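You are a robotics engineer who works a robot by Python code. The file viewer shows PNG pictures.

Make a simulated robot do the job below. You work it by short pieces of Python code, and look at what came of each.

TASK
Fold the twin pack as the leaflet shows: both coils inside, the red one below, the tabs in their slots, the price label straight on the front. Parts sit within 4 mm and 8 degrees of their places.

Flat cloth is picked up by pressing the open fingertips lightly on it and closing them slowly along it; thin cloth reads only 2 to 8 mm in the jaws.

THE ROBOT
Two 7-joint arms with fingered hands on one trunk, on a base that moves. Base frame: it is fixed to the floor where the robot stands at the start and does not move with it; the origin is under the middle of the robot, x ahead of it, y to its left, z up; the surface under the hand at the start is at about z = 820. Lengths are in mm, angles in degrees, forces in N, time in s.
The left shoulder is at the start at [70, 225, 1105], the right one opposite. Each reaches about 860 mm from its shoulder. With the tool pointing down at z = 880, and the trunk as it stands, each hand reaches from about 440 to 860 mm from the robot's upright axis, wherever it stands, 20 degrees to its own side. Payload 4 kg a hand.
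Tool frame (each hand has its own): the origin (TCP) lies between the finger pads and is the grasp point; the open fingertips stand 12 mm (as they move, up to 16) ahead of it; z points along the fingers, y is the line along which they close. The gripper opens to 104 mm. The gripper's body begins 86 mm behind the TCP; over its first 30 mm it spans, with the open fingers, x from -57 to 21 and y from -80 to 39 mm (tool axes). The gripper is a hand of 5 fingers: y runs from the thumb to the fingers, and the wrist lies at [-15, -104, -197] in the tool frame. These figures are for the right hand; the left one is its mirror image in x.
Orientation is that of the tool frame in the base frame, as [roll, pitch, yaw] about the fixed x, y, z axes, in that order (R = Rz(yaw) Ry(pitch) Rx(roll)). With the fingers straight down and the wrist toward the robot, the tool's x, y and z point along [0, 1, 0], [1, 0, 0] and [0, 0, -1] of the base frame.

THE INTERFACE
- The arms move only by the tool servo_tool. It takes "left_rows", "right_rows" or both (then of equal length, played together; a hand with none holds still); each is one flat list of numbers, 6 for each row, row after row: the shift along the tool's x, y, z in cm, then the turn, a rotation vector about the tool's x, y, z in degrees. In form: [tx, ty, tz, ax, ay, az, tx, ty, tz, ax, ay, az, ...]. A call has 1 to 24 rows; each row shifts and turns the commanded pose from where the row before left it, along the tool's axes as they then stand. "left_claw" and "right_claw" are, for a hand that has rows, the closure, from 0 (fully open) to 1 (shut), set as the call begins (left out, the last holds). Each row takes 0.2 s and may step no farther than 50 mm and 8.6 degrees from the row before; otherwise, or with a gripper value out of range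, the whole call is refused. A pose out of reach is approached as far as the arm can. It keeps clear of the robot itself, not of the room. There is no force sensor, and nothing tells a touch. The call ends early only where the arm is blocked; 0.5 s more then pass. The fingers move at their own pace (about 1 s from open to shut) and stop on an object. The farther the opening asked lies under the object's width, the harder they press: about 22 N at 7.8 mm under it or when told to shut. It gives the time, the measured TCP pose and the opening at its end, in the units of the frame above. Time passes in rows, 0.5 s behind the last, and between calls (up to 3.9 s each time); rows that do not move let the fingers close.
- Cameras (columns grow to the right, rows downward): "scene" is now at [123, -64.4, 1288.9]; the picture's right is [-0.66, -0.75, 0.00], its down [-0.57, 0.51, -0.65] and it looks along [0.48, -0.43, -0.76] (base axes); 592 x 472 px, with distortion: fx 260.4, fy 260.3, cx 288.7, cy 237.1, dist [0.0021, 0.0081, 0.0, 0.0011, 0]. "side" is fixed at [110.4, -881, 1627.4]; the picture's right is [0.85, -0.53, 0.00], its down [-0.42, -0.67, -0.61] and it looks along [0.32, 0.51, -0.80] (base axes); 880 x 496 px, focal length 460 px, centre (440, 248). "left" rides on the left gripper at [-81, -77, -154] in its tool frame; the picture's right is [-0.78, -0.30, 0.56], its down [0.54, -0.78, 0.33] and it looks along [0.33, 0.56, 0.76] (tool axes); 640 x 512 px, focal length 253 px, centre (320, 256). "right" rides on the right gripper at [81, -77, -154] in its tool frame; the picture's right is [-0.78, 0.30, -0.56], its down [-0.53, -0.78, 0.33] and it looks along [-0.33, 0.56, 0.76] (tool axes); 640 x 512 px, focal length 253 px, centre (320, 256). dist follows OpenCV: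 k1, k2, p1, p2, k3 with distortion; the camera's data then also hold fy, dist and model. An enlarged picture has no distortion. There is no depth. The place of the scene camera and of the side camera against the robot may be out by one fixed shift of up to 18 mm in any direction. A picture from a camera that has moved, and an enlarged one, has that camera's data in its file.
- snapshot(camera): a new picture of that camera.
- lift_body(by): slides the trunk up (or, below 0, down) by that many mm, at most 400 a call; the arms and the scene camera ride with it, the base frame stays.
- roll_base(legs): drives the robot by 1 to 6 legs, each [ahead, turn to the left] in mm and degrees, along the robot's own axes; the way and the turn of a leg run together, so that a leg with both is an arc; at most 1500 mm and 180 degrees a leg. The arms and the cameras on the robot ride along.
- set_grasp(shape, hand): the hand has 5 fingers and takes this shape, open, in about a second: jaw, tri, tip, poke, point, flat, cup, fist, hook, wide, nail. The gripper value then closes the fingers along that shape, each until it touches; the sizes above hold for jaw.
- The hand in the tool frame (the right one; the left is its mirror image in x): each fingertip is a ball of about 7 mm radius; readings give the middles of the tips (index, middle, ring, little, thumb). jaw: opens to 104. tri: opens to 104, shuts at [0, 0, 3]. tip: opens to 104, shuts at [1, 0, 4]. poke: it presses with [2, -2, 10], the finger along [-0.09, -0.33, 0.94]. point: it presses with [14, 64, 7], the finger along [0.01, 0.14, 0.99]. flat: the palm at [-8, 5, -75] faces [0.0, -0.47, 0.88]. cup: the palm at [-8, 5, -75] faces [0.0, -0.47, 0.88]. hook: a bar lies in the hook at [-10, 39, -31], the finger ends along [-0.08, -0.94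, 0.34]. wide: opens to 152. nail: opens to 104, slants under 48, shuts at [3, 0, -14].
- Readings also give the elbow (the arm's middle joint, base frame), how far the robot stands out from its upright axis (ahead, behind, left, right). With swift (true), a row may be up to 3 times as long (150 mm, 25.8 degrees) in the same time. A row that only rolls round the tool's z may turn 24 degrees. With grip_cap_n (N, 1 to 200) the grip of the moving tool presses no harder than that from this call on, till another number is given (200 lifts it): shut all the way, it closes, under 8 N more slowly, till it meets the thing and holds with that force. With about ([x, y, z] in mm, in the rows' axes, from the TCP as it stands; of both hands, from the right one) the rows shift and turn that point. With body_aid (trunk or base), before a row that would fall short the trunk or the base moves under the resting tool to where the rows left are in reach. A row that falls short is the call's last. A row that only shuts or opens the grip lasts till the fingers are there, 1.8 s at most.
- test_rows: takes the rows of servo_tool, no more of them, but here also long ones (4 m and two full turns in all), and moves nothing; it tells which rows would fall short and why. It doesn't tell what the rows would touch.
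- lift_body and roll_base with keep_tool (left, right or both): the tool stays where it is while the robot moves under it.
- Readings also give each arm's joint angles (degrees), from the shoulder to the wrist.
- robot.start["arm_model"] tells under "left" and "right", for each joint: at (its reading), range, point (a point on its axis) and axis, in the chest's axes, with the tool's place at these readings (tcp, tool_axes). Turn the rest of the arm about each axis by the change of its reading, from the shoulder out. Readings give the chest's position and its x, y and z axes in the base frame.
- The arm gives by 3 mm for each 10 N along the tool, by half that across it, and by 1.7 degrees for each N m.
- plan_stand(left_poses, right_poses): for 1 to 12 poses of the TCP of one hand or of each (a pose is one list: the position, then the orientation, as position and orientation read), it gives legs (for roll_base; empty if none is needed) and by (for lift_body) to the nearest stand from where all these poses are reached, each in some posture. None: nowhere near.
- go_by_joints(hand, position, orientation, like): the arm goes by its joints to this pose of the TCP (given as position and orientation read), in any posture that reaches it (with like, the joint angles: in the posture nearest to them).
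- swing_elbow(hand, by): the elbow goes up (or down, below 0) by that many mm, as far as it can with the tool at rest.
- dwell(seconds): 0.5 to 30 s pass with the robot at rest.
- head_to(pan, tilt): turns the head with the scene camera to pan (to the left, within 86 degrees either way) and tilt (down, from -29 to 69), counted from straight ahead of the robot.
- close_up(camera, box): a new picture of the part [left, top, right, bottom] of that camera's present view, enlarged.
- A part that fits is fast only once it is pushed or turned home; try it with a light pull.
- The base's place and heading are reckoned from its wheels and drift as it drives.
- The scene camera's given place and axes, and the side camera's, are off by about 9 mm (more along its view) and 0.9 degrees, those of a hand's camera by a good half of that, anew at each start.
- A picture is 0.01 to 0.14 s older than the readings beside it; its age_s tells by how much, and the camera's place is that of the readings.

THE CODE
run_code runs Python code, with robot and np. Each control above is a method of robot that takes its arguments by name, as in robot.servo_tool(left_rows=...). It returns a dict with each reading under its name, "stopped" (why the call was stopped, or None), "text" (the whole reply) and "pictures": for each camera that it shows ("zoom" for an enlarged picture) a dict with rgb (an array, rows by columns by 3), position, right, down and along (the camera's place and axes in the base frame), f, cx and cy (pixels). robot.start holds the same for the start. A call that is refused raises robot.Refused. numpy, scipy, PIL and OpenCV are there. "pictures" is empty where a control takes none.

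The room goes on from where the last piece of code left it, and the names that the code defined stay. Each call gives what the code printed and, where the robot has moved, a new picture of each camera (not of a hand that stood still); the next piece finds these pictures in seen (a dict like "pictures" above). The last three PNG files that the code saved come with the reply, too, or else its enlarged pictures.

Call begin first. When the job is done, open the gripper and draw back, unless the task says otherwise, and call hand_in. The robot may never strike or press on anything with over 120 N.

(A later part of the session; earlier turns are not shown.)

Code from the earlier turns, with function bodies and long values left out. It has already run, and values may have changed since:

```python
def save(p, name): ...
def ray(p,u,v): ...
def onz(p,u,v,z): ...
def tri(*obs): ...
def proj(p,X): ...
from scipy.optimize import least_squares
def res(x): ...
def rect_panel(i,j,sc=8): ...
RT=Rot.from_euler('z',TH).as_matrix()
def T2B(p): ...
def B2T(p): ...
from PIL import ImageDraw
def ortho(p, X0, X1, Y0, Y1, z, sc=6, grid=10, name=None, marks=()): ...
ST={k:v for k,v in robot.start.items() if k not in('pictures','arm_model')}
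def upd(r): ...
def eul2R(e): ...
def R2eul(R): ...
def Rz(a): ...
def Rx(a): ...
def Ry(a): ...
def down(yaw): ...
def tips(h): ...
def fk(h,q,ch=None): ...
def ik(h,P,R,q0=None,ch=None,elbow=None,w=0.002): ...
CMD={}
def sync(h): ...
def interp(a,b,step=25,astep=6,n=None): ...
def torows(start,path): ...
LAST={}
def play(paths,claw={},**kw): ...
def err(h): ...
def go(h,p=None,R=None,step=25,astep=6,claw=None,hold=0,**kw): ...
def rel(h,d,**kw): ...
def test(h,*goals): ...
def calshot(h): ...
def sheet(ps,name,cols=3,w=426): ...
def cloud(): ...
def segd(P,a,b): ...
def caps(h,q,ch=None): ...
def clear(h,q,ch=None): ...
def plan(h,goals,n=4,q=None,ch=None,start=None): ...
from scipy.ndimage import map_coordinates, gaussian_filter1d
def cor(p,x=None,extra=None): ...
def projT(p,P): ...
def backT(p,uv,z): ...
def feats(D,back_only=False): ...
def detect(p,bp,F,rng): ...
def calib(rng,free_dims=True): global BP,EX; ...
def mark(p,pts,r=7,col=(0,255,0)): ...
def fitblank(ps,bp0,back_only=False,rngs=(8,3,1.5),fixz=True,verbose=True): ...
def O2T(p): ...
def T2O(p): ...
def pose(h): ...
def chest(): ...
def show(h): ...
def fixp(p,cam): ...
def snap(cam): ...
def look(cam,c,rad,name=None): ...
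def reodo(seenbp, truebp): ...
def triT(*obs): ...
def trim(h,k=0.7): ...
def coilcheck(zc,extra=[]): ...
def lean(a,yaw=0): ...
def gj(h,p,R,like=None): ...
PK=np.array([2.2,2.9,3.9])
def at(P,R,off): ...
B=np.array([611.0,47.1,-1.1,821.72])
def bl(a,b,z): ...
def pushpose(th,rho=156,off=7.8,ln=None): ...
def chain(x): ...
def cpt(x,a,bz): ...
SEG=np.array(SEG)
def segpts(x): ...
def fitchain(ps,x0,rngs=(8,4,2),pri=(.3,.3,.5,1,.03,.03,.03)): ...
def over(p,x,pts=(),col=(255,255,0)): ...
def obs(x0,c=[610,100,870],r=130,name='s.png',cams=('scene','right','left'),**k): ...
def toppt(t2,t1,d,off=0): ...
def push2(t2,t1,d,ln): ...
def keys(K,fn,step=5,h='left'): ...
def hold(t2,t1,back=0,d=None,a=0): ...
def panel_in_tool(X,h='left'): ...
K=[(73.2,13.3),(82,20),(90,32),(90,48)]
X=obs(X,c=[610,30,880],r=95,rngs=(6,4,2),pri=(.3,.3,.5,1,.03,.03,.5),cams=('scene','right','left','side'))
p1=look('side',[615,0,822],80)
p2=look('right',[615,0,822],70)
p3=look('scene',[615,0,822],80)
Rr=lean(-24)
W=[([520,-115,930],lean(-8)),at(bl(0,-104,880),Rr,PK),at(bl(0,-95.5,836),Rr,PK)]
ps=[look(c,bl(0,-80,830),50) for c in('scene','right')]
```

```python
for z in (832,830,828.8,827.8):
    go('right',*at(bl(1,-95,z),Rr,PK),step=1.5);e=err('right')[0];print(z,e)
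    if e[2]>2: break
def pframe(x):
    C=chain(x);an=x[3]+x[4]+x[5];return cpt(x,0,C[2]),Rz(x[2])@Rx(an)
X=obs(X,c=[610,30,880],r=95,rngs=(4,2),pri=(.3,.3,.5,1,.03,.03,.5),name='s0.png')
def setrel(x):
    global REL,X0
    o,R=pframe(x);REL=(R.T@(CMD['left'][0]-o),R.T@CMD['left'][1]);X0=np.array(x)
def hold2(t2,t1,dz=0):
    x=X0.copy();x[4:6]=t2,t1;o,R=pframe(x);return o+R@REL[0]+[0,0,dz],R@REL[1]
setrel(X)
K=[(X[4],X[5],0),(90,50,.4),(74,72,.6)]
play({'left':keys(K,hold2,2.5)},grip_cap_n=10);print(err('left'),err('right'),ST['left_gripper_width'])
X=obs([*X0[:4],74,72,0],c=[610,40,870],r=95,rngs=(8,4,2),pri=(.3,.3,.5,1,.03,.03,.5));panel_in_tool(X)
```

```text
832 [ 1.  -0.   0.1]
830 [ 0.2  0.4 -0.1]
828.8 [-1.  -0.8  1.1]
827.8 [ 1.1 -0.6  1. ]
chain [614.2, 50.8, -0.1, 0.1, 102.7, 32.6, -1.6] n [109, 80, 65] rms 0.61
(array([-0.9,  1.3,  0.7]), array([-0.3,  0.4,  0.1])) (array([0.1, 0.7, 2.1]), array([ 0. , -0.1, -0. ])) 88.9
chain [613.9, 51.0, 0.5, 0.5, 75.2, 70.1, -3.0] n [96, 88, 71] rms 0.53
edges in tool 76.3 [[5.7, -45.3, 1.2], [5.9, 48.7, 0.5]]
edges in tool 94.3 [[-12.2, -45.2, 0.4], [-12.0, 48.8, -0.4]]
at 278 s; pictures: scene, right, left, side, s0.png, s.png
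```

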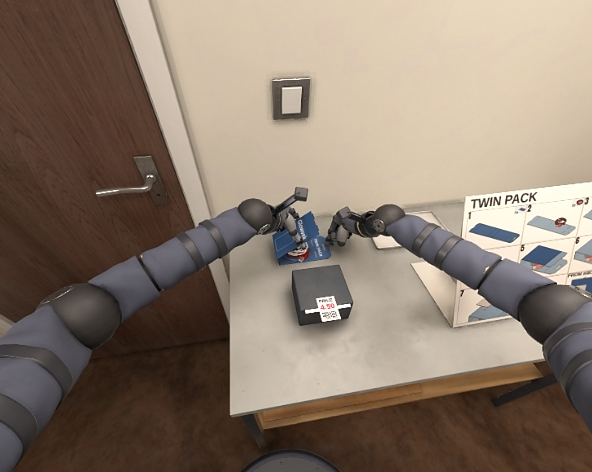

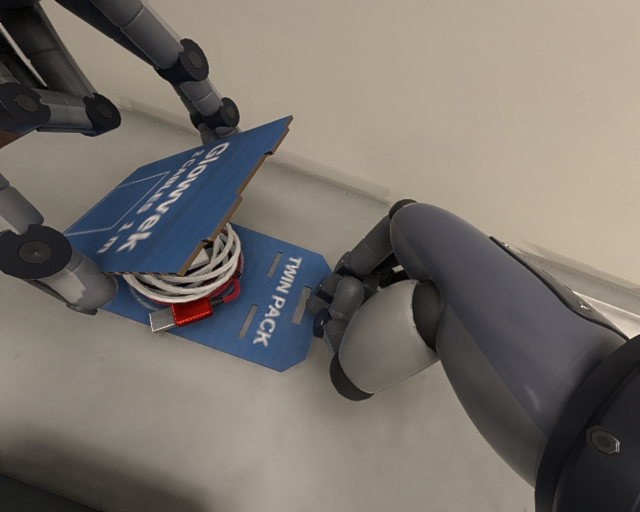

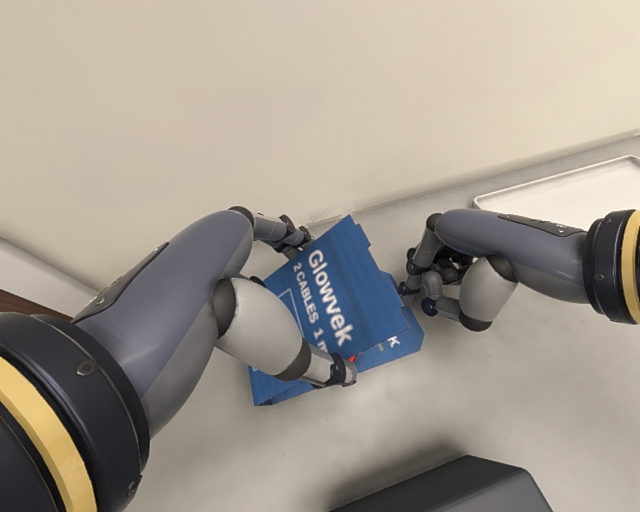

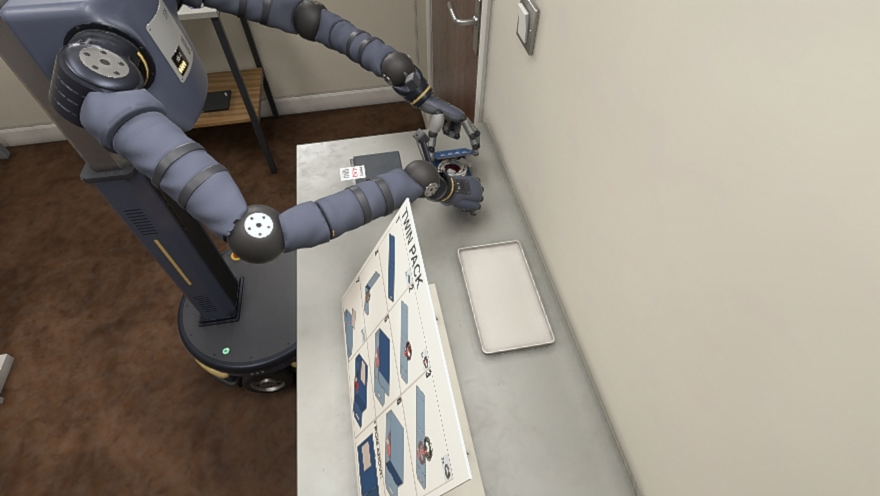

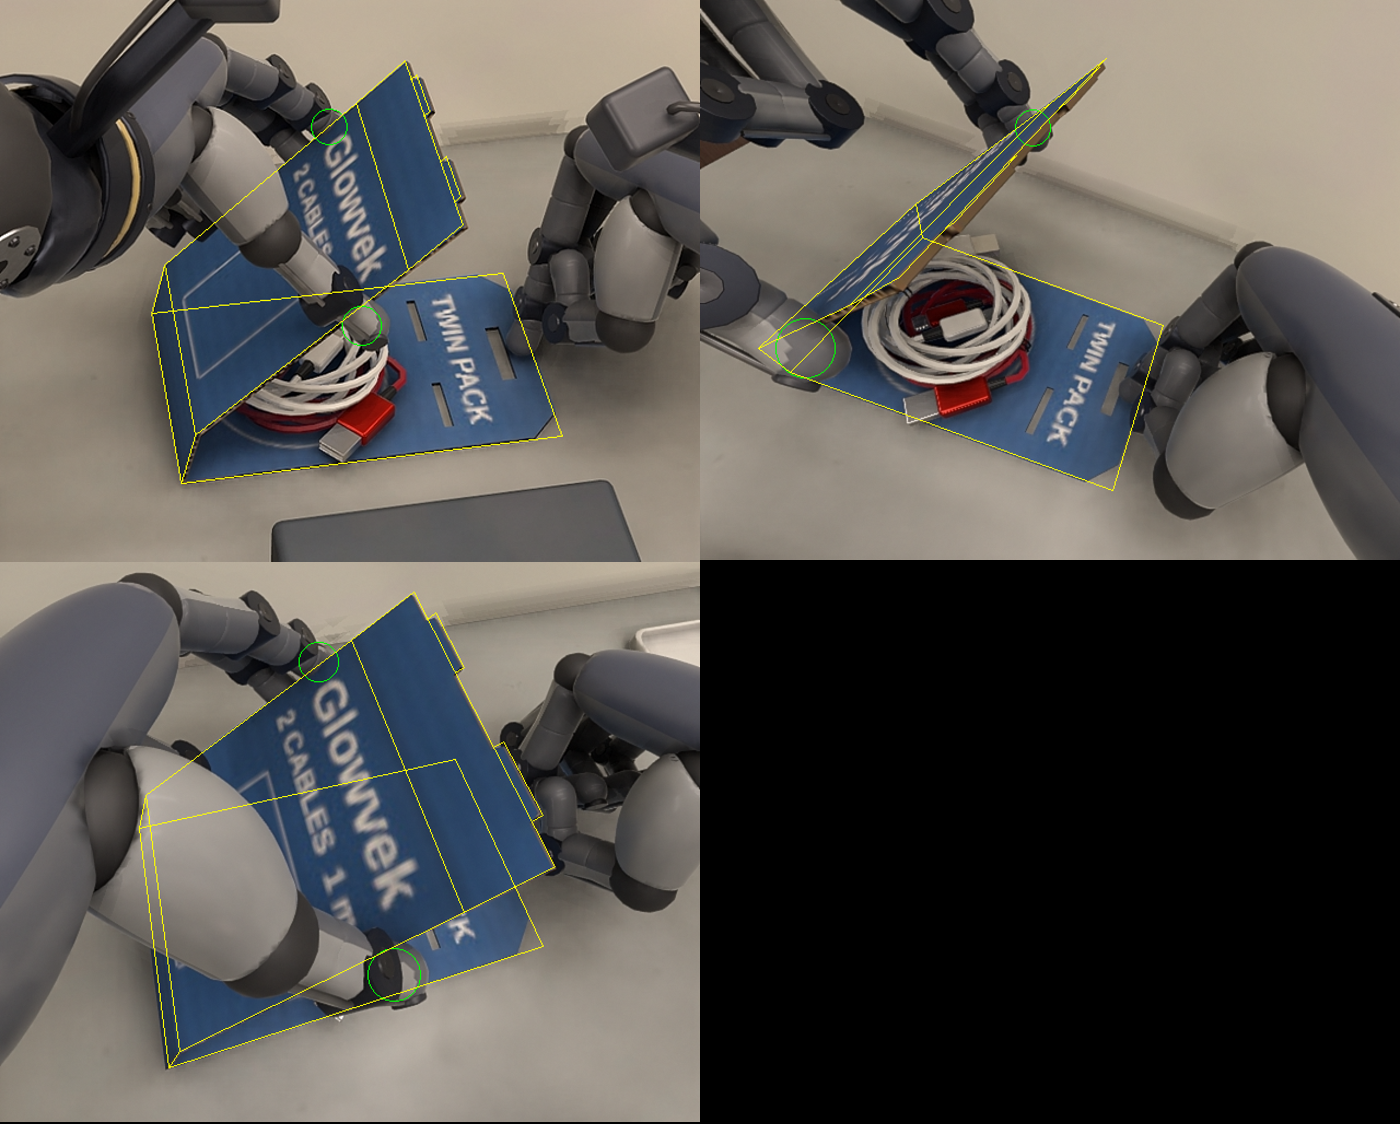

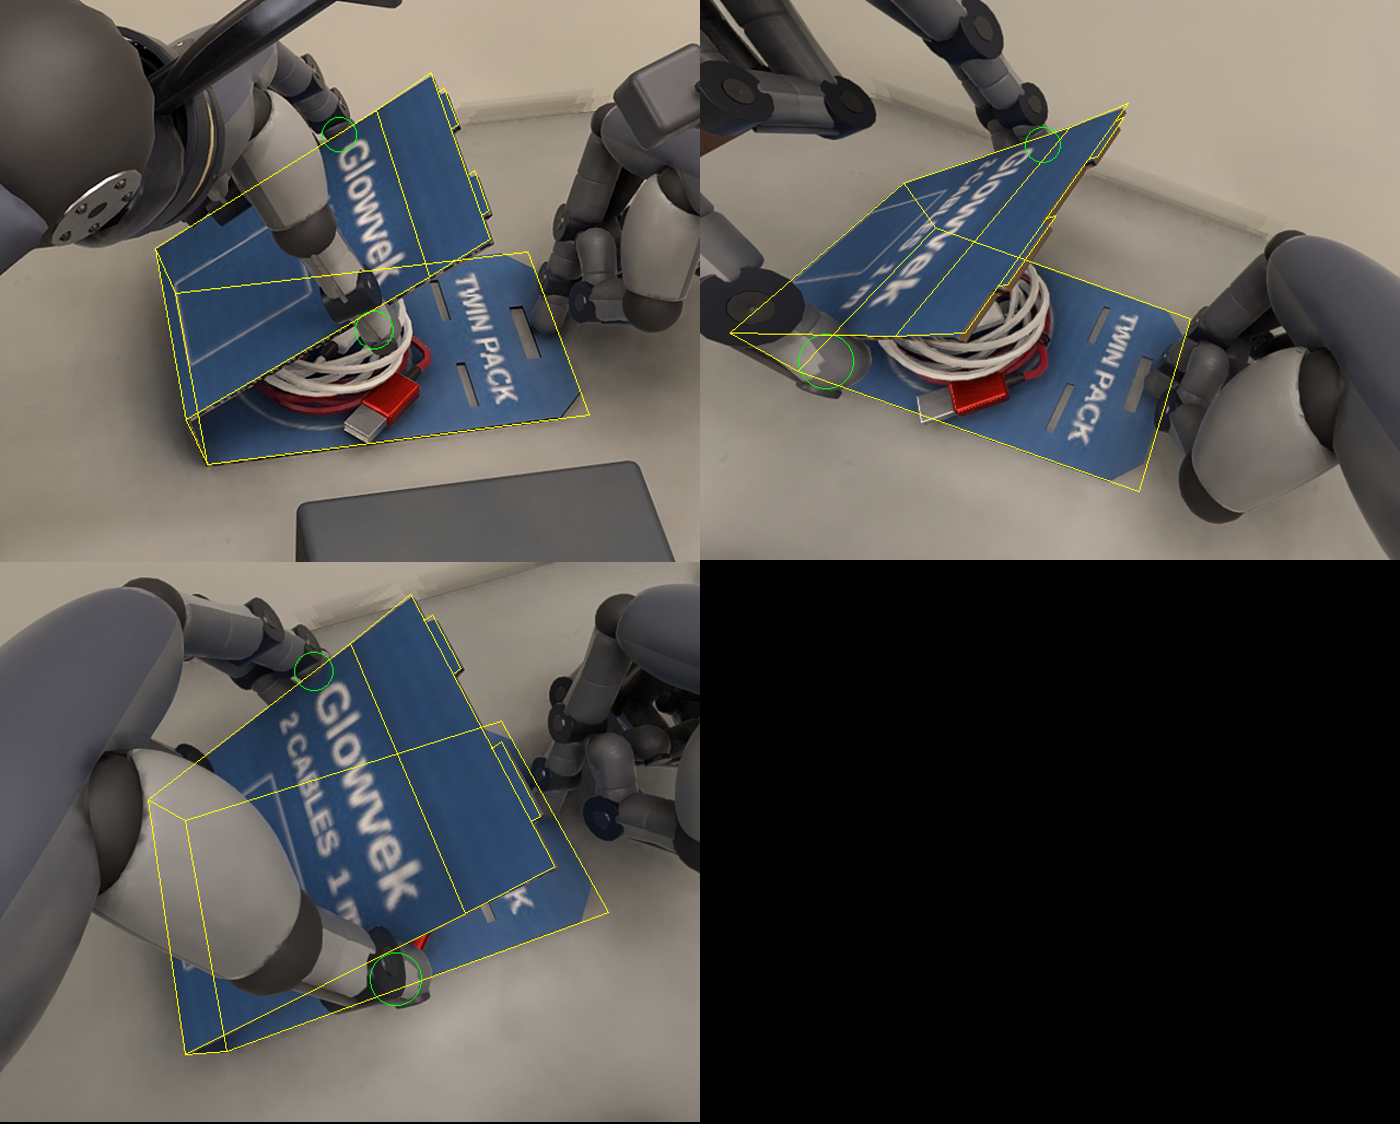

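```python
def camdist(L=None,R=None):
    L=L or CMD['left'];R=R or CMD['right']
    return np.linalg.norm(L[0]+L[1]@[-81,-77,-154]-R[0]-R[1]@[81,-77,-154])
K=[(74,72,.6),(63,90,.6),(52,106,.6)]
print([round(camdist(hold2(*k))) for k in K],test('left',*[hold2(*k) for k in K[1:]]))
play({'left':keys(K,hold2,2.5)});print(err('left'),err('right'),ST['left_gripper_width'])
X=obs([*X0[:4],53,104,0],c=[610,40,860],r=95,rngs=(8,4,2),pri=(.3,.3,.5,1,.03,.03,.5));panel_in_tool(X)
```

```text
[111, 88, 70] every row is in reach
left fingertips at the last pose, as now bent (base frame): [[632.0, -210.0, 875.0], [638.0, -195.0, 870.0], [600.0, -138.0, 930.0], [603.0, -125.0, 930.0], [539.0, -165.0, 874.0]]
(array([-0.8, -0.7,  0.3]), array([-0.3,  0.4,  0.2])) (array([0.5, 0.8, 2.2]), array([ 0. , -0.1, -0. ])) 87.4
chain [613.6, 51.4, 0.7, 0.6, 55.4, 102.2, -2.7] n [81, 74, 72] rms 0.52
edges in tool 76.3 [[6.2, -45.7, -0.7], [6.6, 48.3, -1.4]]
edges in tool 94.3 [[-11.7, -45.6, -1.4], [-11.3, 48.4, -2.1]]
at 281 s; pictures: scene, left, side, s.png
```

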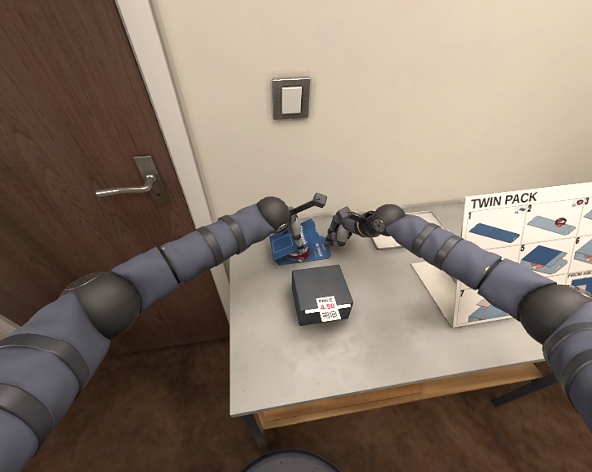

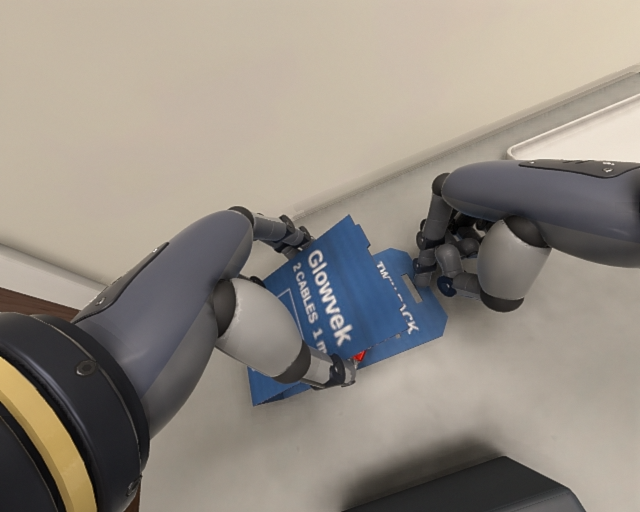

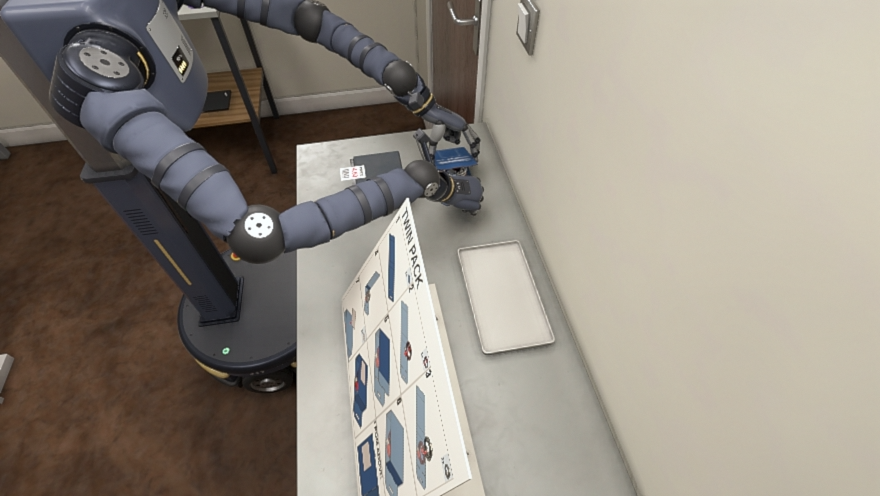

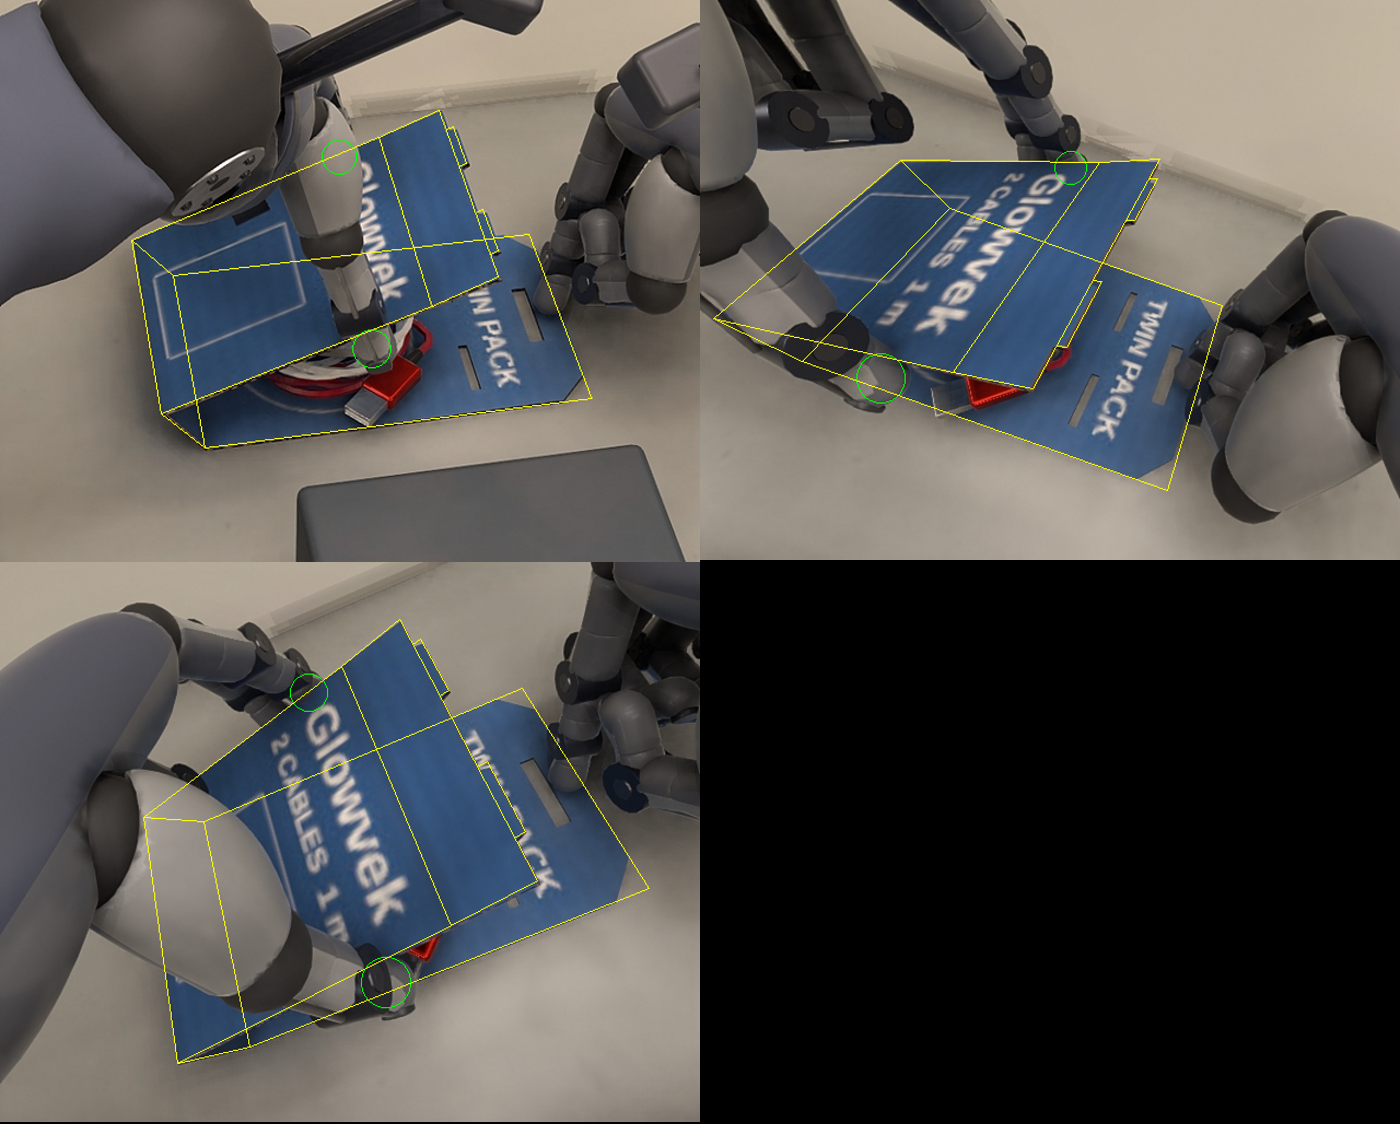

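```python
K=[(52,106,.6),(63,88,.4),(72,68,0)]
play({'left':keys(K,hold2,2.5)})
X=obs([613.8,51.2,.5,0,73,66,0],c=[610,40,870],r=95,rngs=(6,4,2),pri=(.3,.3,.5,1,.03,.03,.5),name='s0.png')
rel('right',[0,0,5],step=1.5);rel('right',[0,0,25],step=5)
X=obs(X,c=[610,40,870],r=95,rngs=(6,4,2),pri=(.3,.3,.5,1,.03,.03,.5));panel_in_tool(X);print(chain(X))
```

```text
chain [613.4, 56.9, 0.7, 0.9, 78.7, 62.6, -1.9] n [109, 85, 71] rms 0.66
chain [614.7, 55.6, 0.1, 1.1, 76.3, 65.3, -7.4] n [106, 88, 71] rms 0.75
edges in tool 76.3 [[8.6, -44.9, 0.1], [8.4, 49.1, -0.0]]
edges in tool 94.3 [[-9.4, -45.0, 0.3], [-9.6, 49.0, 0.1]]
[[-101.6  820.9]
 [  53.2  823.9]
 [  59.5  852.2]
 [ -28.1  918.7]
 [ -46.9  937.4]
 [ -49.1  939.5]]
at 286 s; pictures: scene, right, left, side, s0.png, s.png
```

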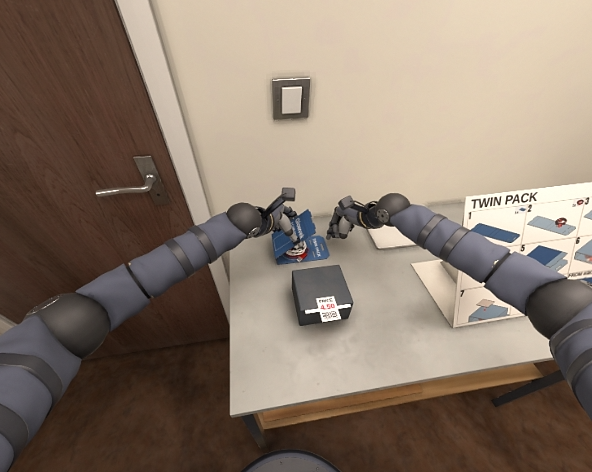

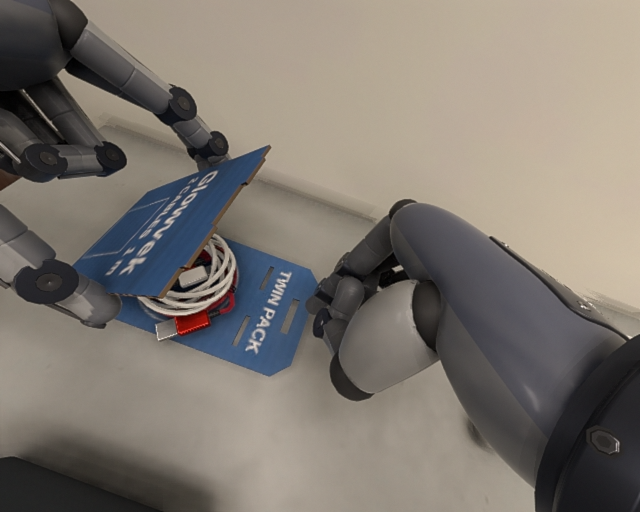

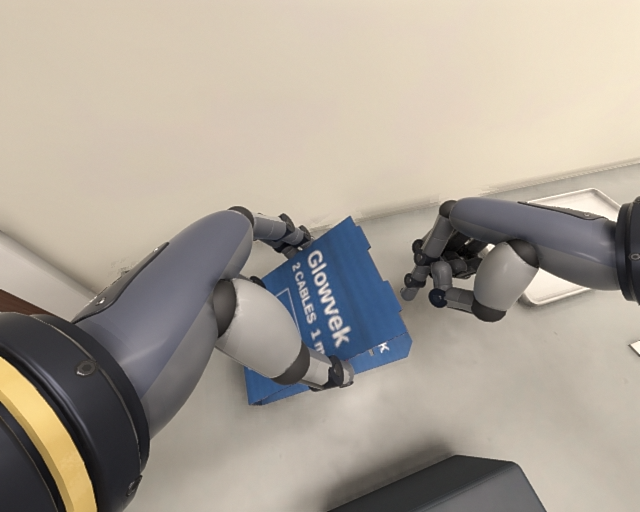

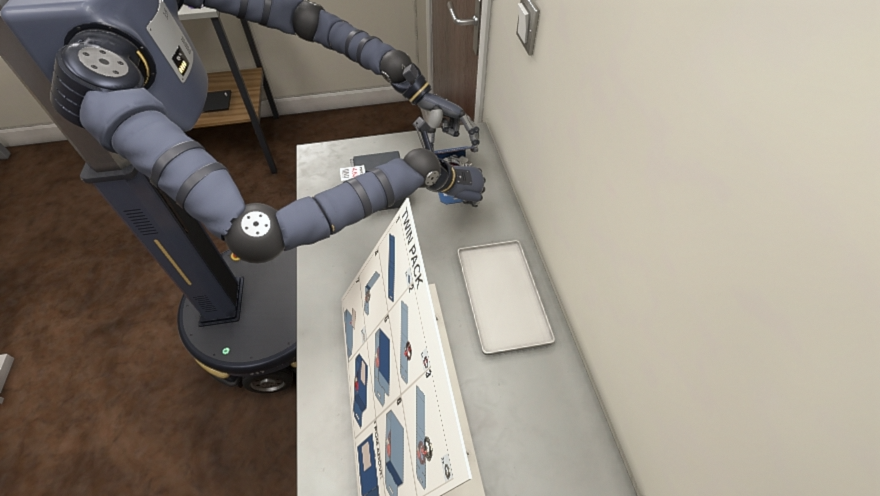

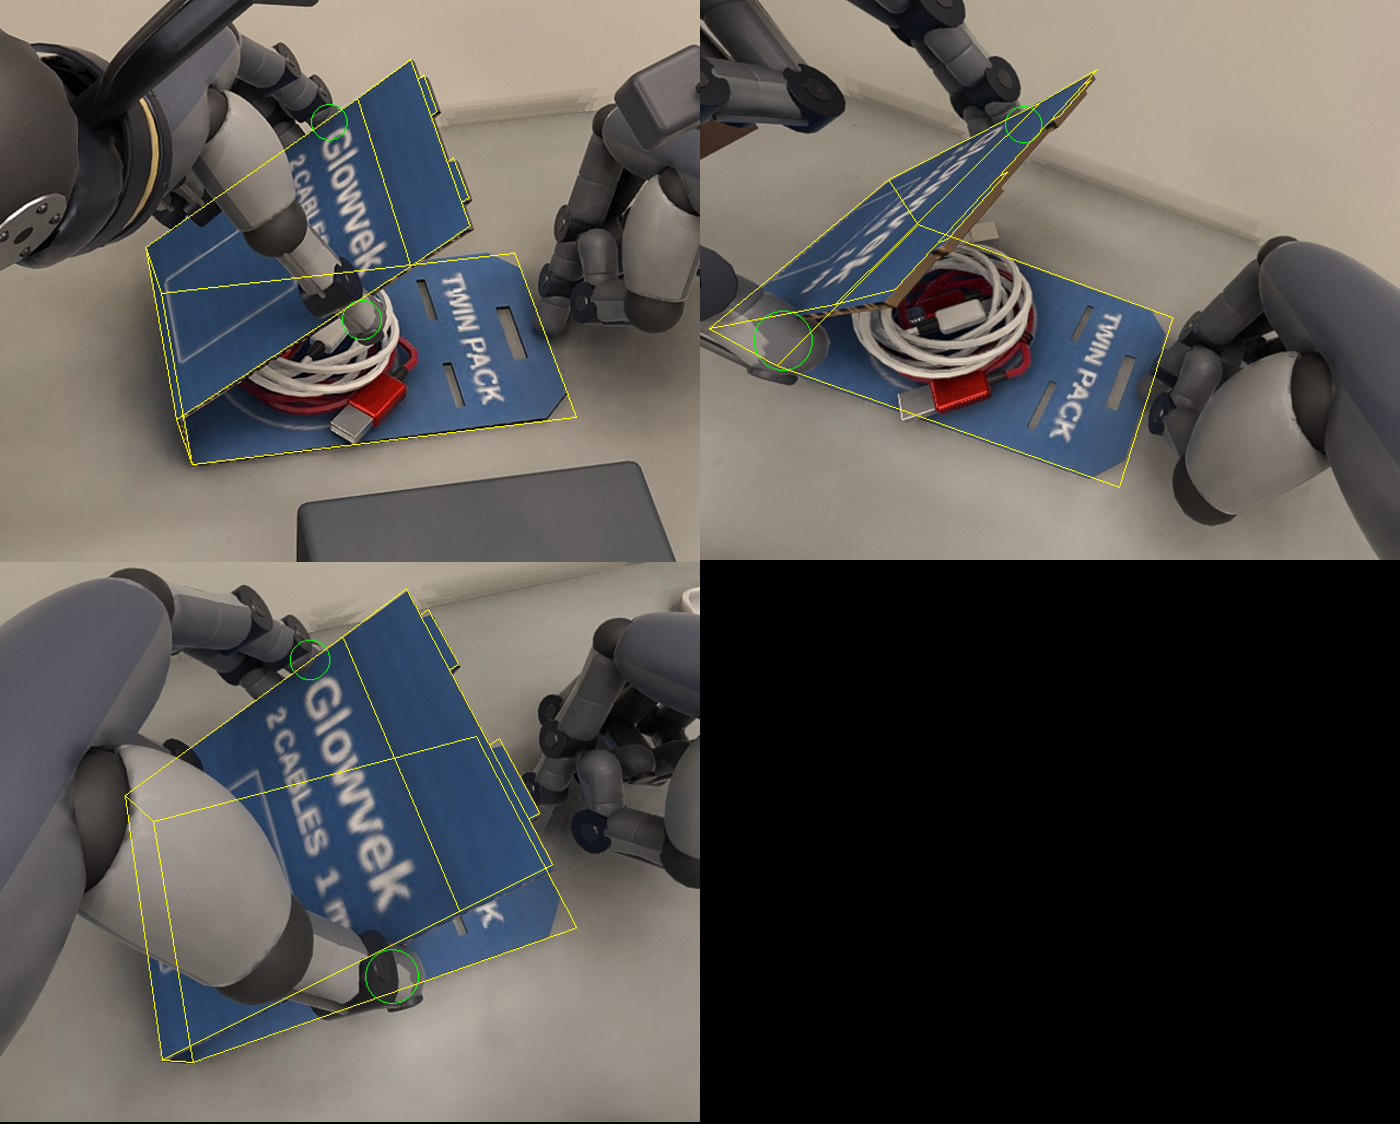

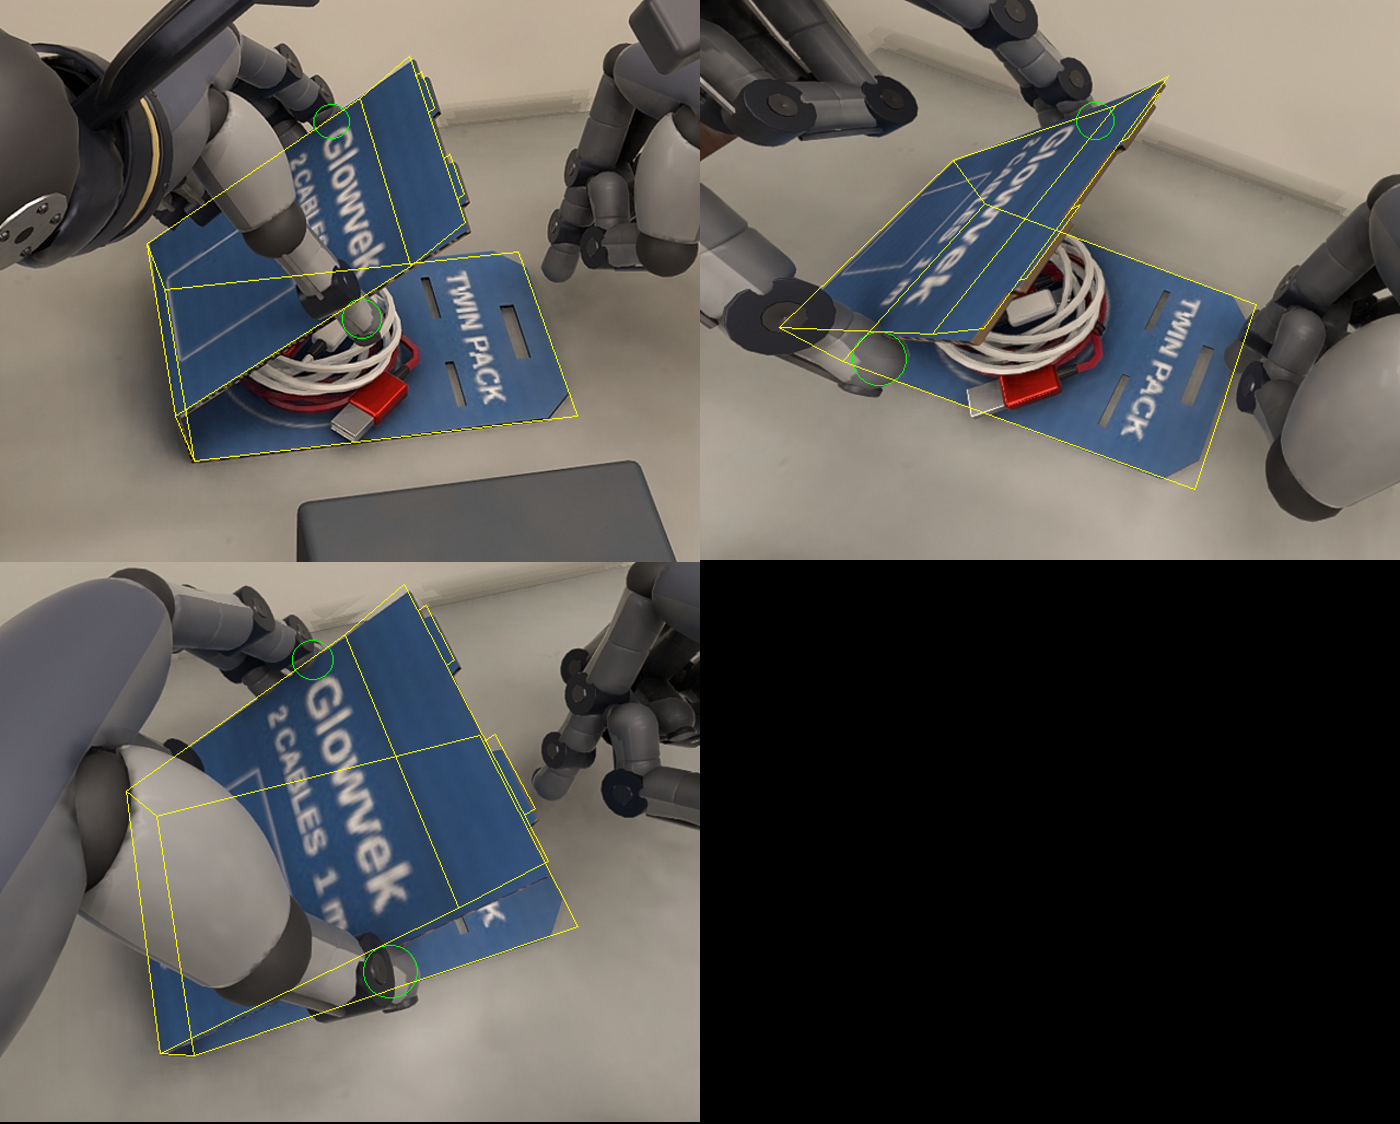

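```python
def segpts(x,cam=None):
    C=chain(x);k=SEG[:,0].astype(int);d=C[k+1]-C[k];bz=C[k]+d*SEG[:,1:2];d=d/np.linalg.norm(d,axis=1,keepdims=True)
    if cam is not None:
        n=np.c_[-d[:,1],d[:,0]];c=RT.T@cam;cb=np.array([(Rz(x[2])[:2,:2].T@(c[:2]-x[:2]))[1],c[2]])
        bz=bz+0.8*n*np.sign(((cb-bz)*n).sum(1))[:,None]
    P=cpt(x,SEG[:,2],bz);Q=cpt(x,SEG[:,2]+(1-SEG[:,3]),bz+d*SEG[:,3:4]);return P,Q
def fitchain(ps,x0,rngs=(8,4,2),pri=(.3,.3,.5,1,.03,.03,.03)):
    x0=np.array(x0,float);Qs=[cor(p) for p in ps];x=np.r_[x0,np.zeros(3*len(ps))]
    sig=np.repeat([.4 if p['cam']=='side' else 1.0 for p in ps],3)
    for rng in rngs:
        OB=[]
        for m,q in enumerate(Qs):
            P,Q=segpts(x[:7],q['position']);dd=x[7+3*m:10+3*m];P=P+dd;Q=Q+dd
            u=projT(q,P);t=projT(q,Q)-u;t/=np.linalg.norm(t,axis=1,keepdims=True)+1e-9;n=np.c_[-t[:,1],t[:,0]]
            dep=(P@RT.T-q['position'])@q['along'];sc=q['f']/np.maximum(dep,1)
            ts=np.linspace(-rng-1.5,rng+1.5,int((2*rng+3)/.15));uv=u[:,None]+ts[None,:,None]*(n*sc[:,None])[:,None]
            im=q['rgb'].astype(float);H,W=im.shape[:2];ok=(dep>30)&((uv[...,0]>1)&(uv[...,0]<W-2)&(uv[...,1]>1)&(uv[...,1]<H-2)).all(1)
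            blu=map_coordinates((im[...,2]-im[...,0])/(im[...,2]+im[...,0]+20),[uv[...,1],uv[...,0]],order=1);o=[]
            for i in np.where(ok)[0]:
                g=np.abs(gaussian_filter1d(blu[i],2.5,order=1));j=10+np.argmax(g[10:-10]);a_,b_=blu[i,max(j-6,0):j-3].mean(),blu[i,j+4:j+7].mean()
                if max(a_,b_)>.15 and min(a_,b_)<.08: o.append((i,*uv[i,j],*n[i],sc[i]))
            OB.append(np.array(o).reshape(-1,6))
        def f(y):
            r=[(y[:7]-x0)*np.array(pri),y[7:]/sig*1.5]
            for m,(q,o) in enumerate(zip(Qs,OB)):
                if len(o):
                    P,_=segpts(y[:7],q['position']);P=P+y[7+3*m:10+3*m]
                    d=((projT(q,P[o[:,0].astype(int)])-o[:,1:3])*o[:,3:5]).sum(1)/o[:,5]/.6;r.append(d/(1+d*d/2)**.4)
            return np.concatenate(r)
        s=least_squares(f,x);x=s.x
    for m,p in enumerate(ps): p['dd']=x[7+3*m:10+3*m]
    print('chain',np.round(x[:7],1).tolist(),'n',[len(o) for o in OB],'rms',round(float(np.sqrt(np.mean(s.fun**2))),2),'cam',np.round(x[7:],1).tolist());return x[:7]
def over(p,x,pts=(),col=(255,255,0)):
    q=cor(p);im=mark(p,pts);dr=ImageDraw.Draw(im);C=chain(x);dd=p.get('dd',0)
    L=lambda P:dr.line([tuple(u) for u in projT(q,P+dd)],fill=col)
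    for a in(-47,47): L(cpt(x,a,C[:5]))
    for k in range(5): L(cpt(x,np.array([-47,47]),C[[k,k]]))
    for a0,a1 in((13,35),(-13,-35)): L(cpt(x,np.array([a0,a0,a1,a1]),C[[4,5,5,4]]))
    return im
X[6]=0
X=obs(X,c=[610,40,870],r=95,rngs=(5,3,1.5),pri=(.3,.3,.5,.5,.03,.03,1),cams=('scene','right','left','side'));panel_in_tool(X);print(chain(X),ST['left_fingertips'],ST['left_gripper_width'])
```

```text
chain [615.8, 56.0, -0.2, -0.1, 80.0, 61.9, -0.8] n [107, 89, 74, 52] rms 0.69 cam [-0.1, -0.5, 0.3, -0.9, 2.0, 1.4, -0.8, -0.2, -0.4, 0.3, -0.2, -0.2]
edges in tool 76.3 [[10.1, -43.8, 1.6], [9.5, 50.2, 1.7]]
edges in tool 94.3 [[-7.9, -44.0, 1.4], [-8.5, 50.0, 1.5]]
[[-101.6  820.9]
 [  53.2  820.5]
 [  58.3  849.1]
 [ -28.1  917.2]
 [ -48.6  933.9]
 [ -51.1  935.8]] [[-9.2, 51.5, 3.9], [8.0, 51.7, 4.0], [25.2, -3.9, -66.5], [36.8, -7.1, -70.0], [0.9, -50.9, 3.7]] 85.4
at 286 s; pictures: s.png
```

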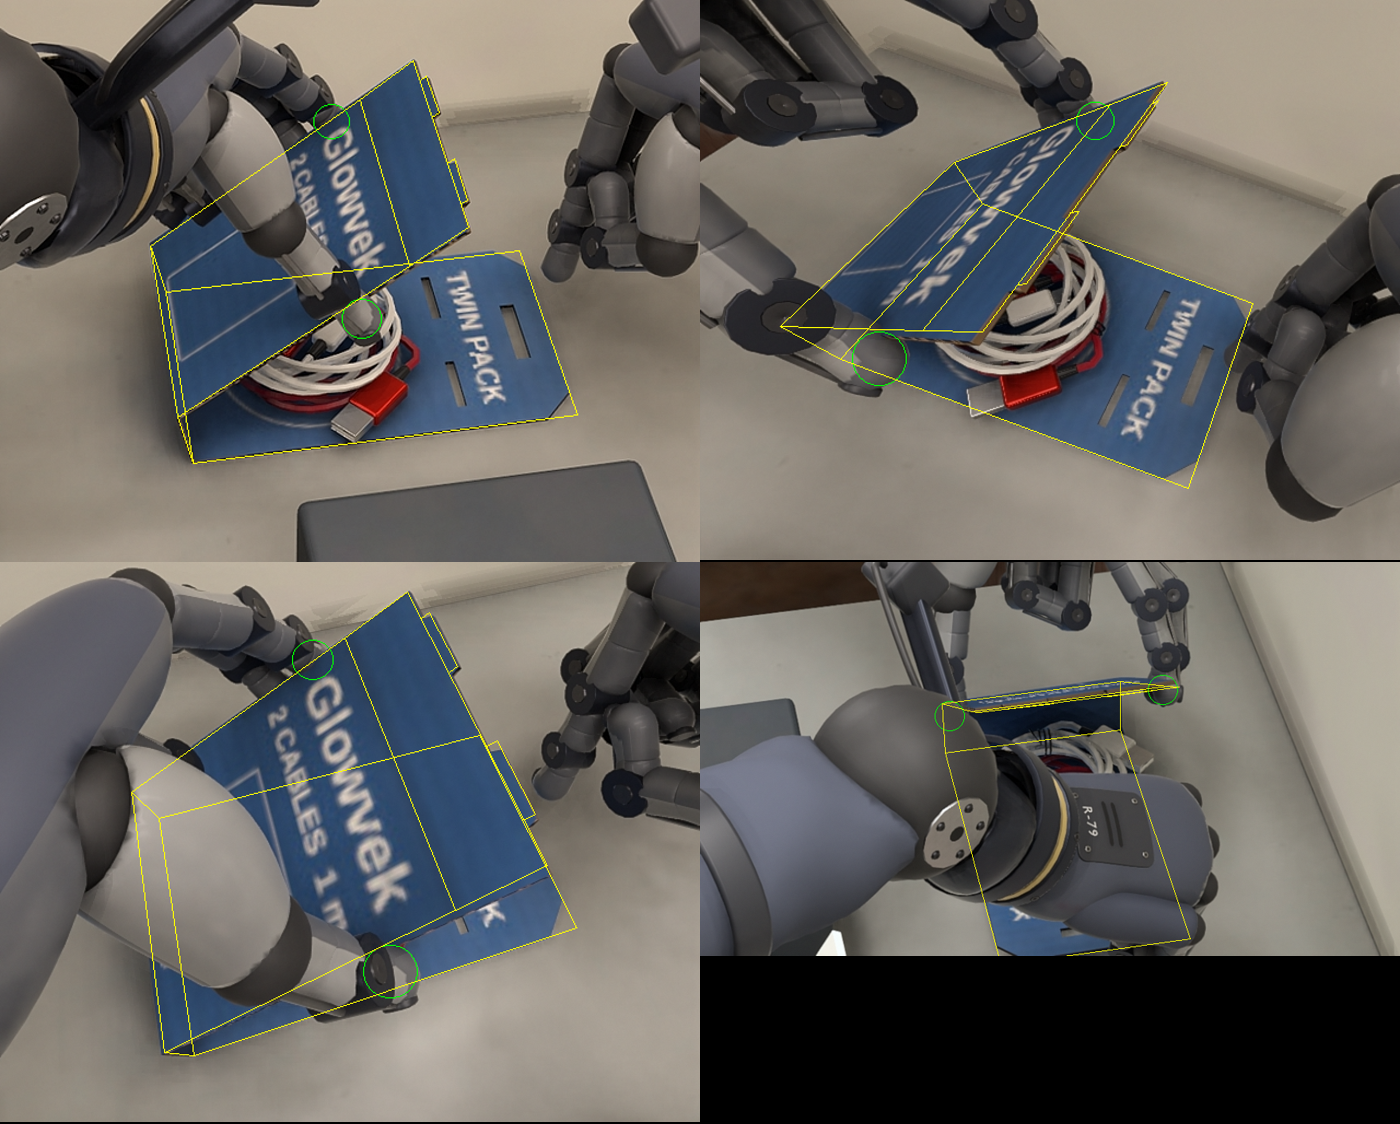

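```python
def cpt(x,a,bz):
    bz=np.asarray(bz,float);a=np.broadcast_to(a,bz.shape[:-1]).astype(float);z=bz[...,1]
    if len(x)>7:
        r=np.radians(x[7]);h=z-820.9;a,z=a*np.cos(r)-h*np.sin(r),820.9+a*np.sin(r)+h*np.cos(r)+47*abs(np.sin(r))
    xy=np.stack([a,bz[...,0]],-1)@Rz(x[2])[:2,:2].T+x[:2];return np.concatenate([xy,z[...,None]],-1)
NP=8
def fitchain(ps,x0,rngs=(8,4,2),pri=(.3,.3,.5,1,.03,.03,.03)):
    x0=np.r_[np.array(x0,float),0][:NP];pri=np.r_[pri,.5][:NP];Qs=[cor(p) for p in ps];x=np.r_[x0,np.zeros(3*len(ps))]
    sig=np.repeat([.4 if p['cam']=='side' else 1.0 for p in ps],3)
    for rng in rngs:
        OB=[]
        for m,q in enumerate(Qs):
            P,Q=segpts(x[:NP],q['position']);dd=x[NP+3*m:NP+3+3*m];P=P+dd;Q=Q+dd
            u=projT(q,P);t=projT(q,Q)-u;t/=np.linalg.norm(t,axis=1,keepdims=True)+1e-9;n=np.c_[-t[:,1],t[:,0]]
            dep=(P@RT.T-q['position'])@q['along'];sc=q['f']/np.maximum(dep,1)
            ts=np.linspace(-rng-1.5,rng+1.5,int((2*rng+3)/.15));uv=u[:,None]+ts[None,:,None]*(n*sc[:,None])[:,None]
            im=q['rgb'].astype(float);H,W=im.shape[:2];ok=(dep>30)&((uv[...,0]>1)&(uv[...,0]<W-2)&(uv[...,1]>1)&(uv[...,1]<H-2)).all(1)
            blu=map_coordinates((im[...,2]-im[...,0])/(im[...,2]+im[...,0]+20),[uv[...,1],uv[...,0]],order=1);o=[]
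            for i in np.where(ok)[0]:
                g=np.abs(gaussian_filter1d(blu[i],2.5,order=1));j=10+np.argmax(g[10:-10]);a_,b_=blu[i,max(j-6,0):j-3].mean(),blu[i,j+4:j+7].mean()
                if max(a_,b_)>.15 and min(a_,b_)<.08: o.append((i,*uv[i,j],*n[i],sc[i]))
            OB.append(np.array(o).reshape(-1,6))
        def f(y):
            r=[(y[:NP]-x0)*pri,y[NP:]/sig*1.5]
            for m,(q,o) in enumerate(zip(Qs,OB)):
                if len(o):
                    P,_=segpts(y[:NP],q['position']);P=P+y[NP+3*m:NP+3+3*m]
                    d=((projT(q,P[o[:,0].astype(int)])-o[:,1:3])*o[:,3:5]).sum(1)/o[:,5]/.6;r.append(d/(1+d*d/2)**.4)
            return np.concatenate(r)
        s=least_squares(f,x);x=s.x
    for m,p in enumerate(ps): p['dd']=x[NP+3*m:NP+3+3*m]
    print('chain',np.round(x[:NP],1).tolist(),'n',[len(o) for o in OB],'rms',round(float(np.sqrt(np.mean(s.fun**2))),2),'cam',np.round(x[NP:],1).tolist());return x[:NP]
ps=LAST['ps'];X=fitchain(ps,[*X[:7],1.5],rngs=(5,3,1.5),pri=(.3,.3,.5,.5,.03,.03,1));panel_in_tool(X)
a=look('right',[612,40,910],60);b=look('scene',[612,50,900],60)
sheet([over(ps[1],X),over(ps[2],X),a,b],'s.png',2,700)
```

```text
chain [615.9, 55.8, -0.3, -0.3, 80.6, 61.1, -0.5, 1.1] n [102, 93, 76, 52] rms 0.57 cam [0.1, -0.1, 0.1, -0.9, 2.2, 0.2, -0.7, 0.3, -0.3, 0.2, -0.4, -0.4]
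edges in tool 76.3 [[10.0, -45.1, 1.6], [8.1, 48.9, 0.5]]
edges in tool 94.3 [[-8.0, -45.5, 1.3], [-9.8, 48.5, 0.2]]
at 286 s; pictures: s.png
```

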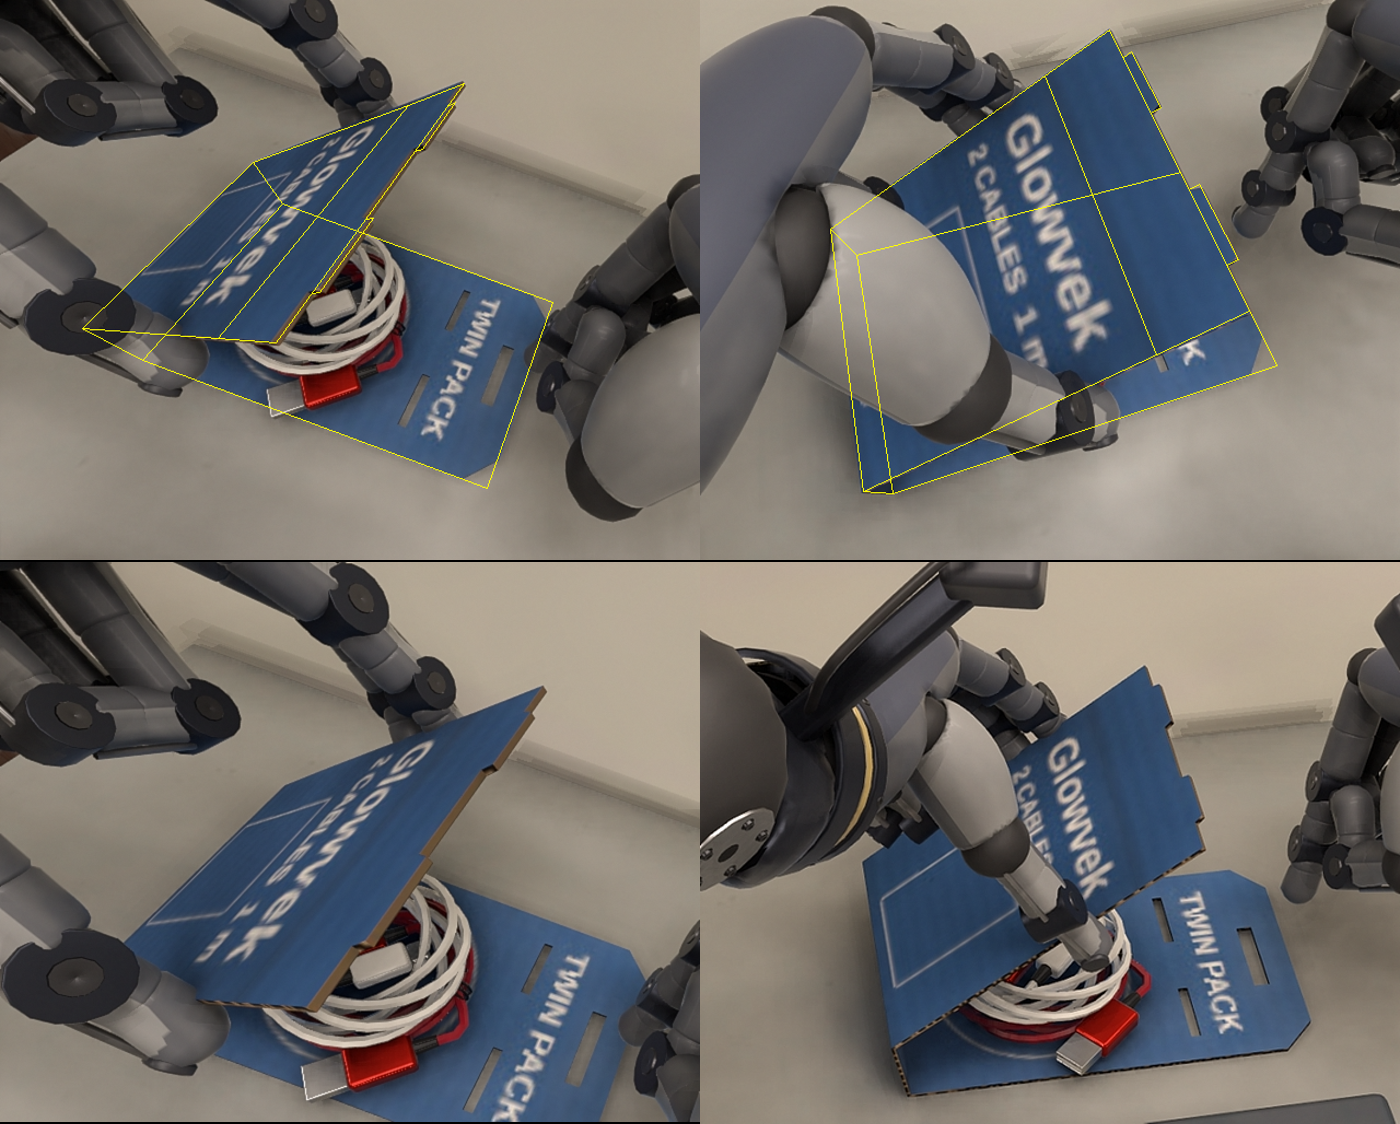

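```python
go('left',claw=0,hold=4);print(ST['left_gripper_width'])
X=obs([*X[:3],0,76,62,0,0],c=[610,40,870],r=95,rngs=(10,5,3,1.5),pri=(.3,.3,.5,.5,.03,.03,1),cams=('scene','right','left','side'));panel_in_tool(X);print(chain(X))
```

```text
100.5
chain [611.9, 56.0, -1.3, -0.2, 80.4, 61.1, -0.6, 0.1] n [103, 95, 71, 53] rms 0.57 cam [0.1, -0.7, 0.0, -0.9, 1.5, -0.1, -0.8, -0.1, -0.6, 0.2, -0.1, -0.1]
edges in tool 76.3 [[10.6, -47.8, 0.6], [8.7, 46.1, 1.9]]
edges in tool 94.3 [[-7.3, -48.2, 0.2], [-9.3, 45.8, 1.5]]
[[-101.6  820.9]
 [  53.2  820.4]
 [  58.1  848.9]
 [ -27.7  917.7]
 [ -48.3  934.5]
 [ -50.7  936.4]]
at 289 s; pictures: scene, left, side, s.png
```

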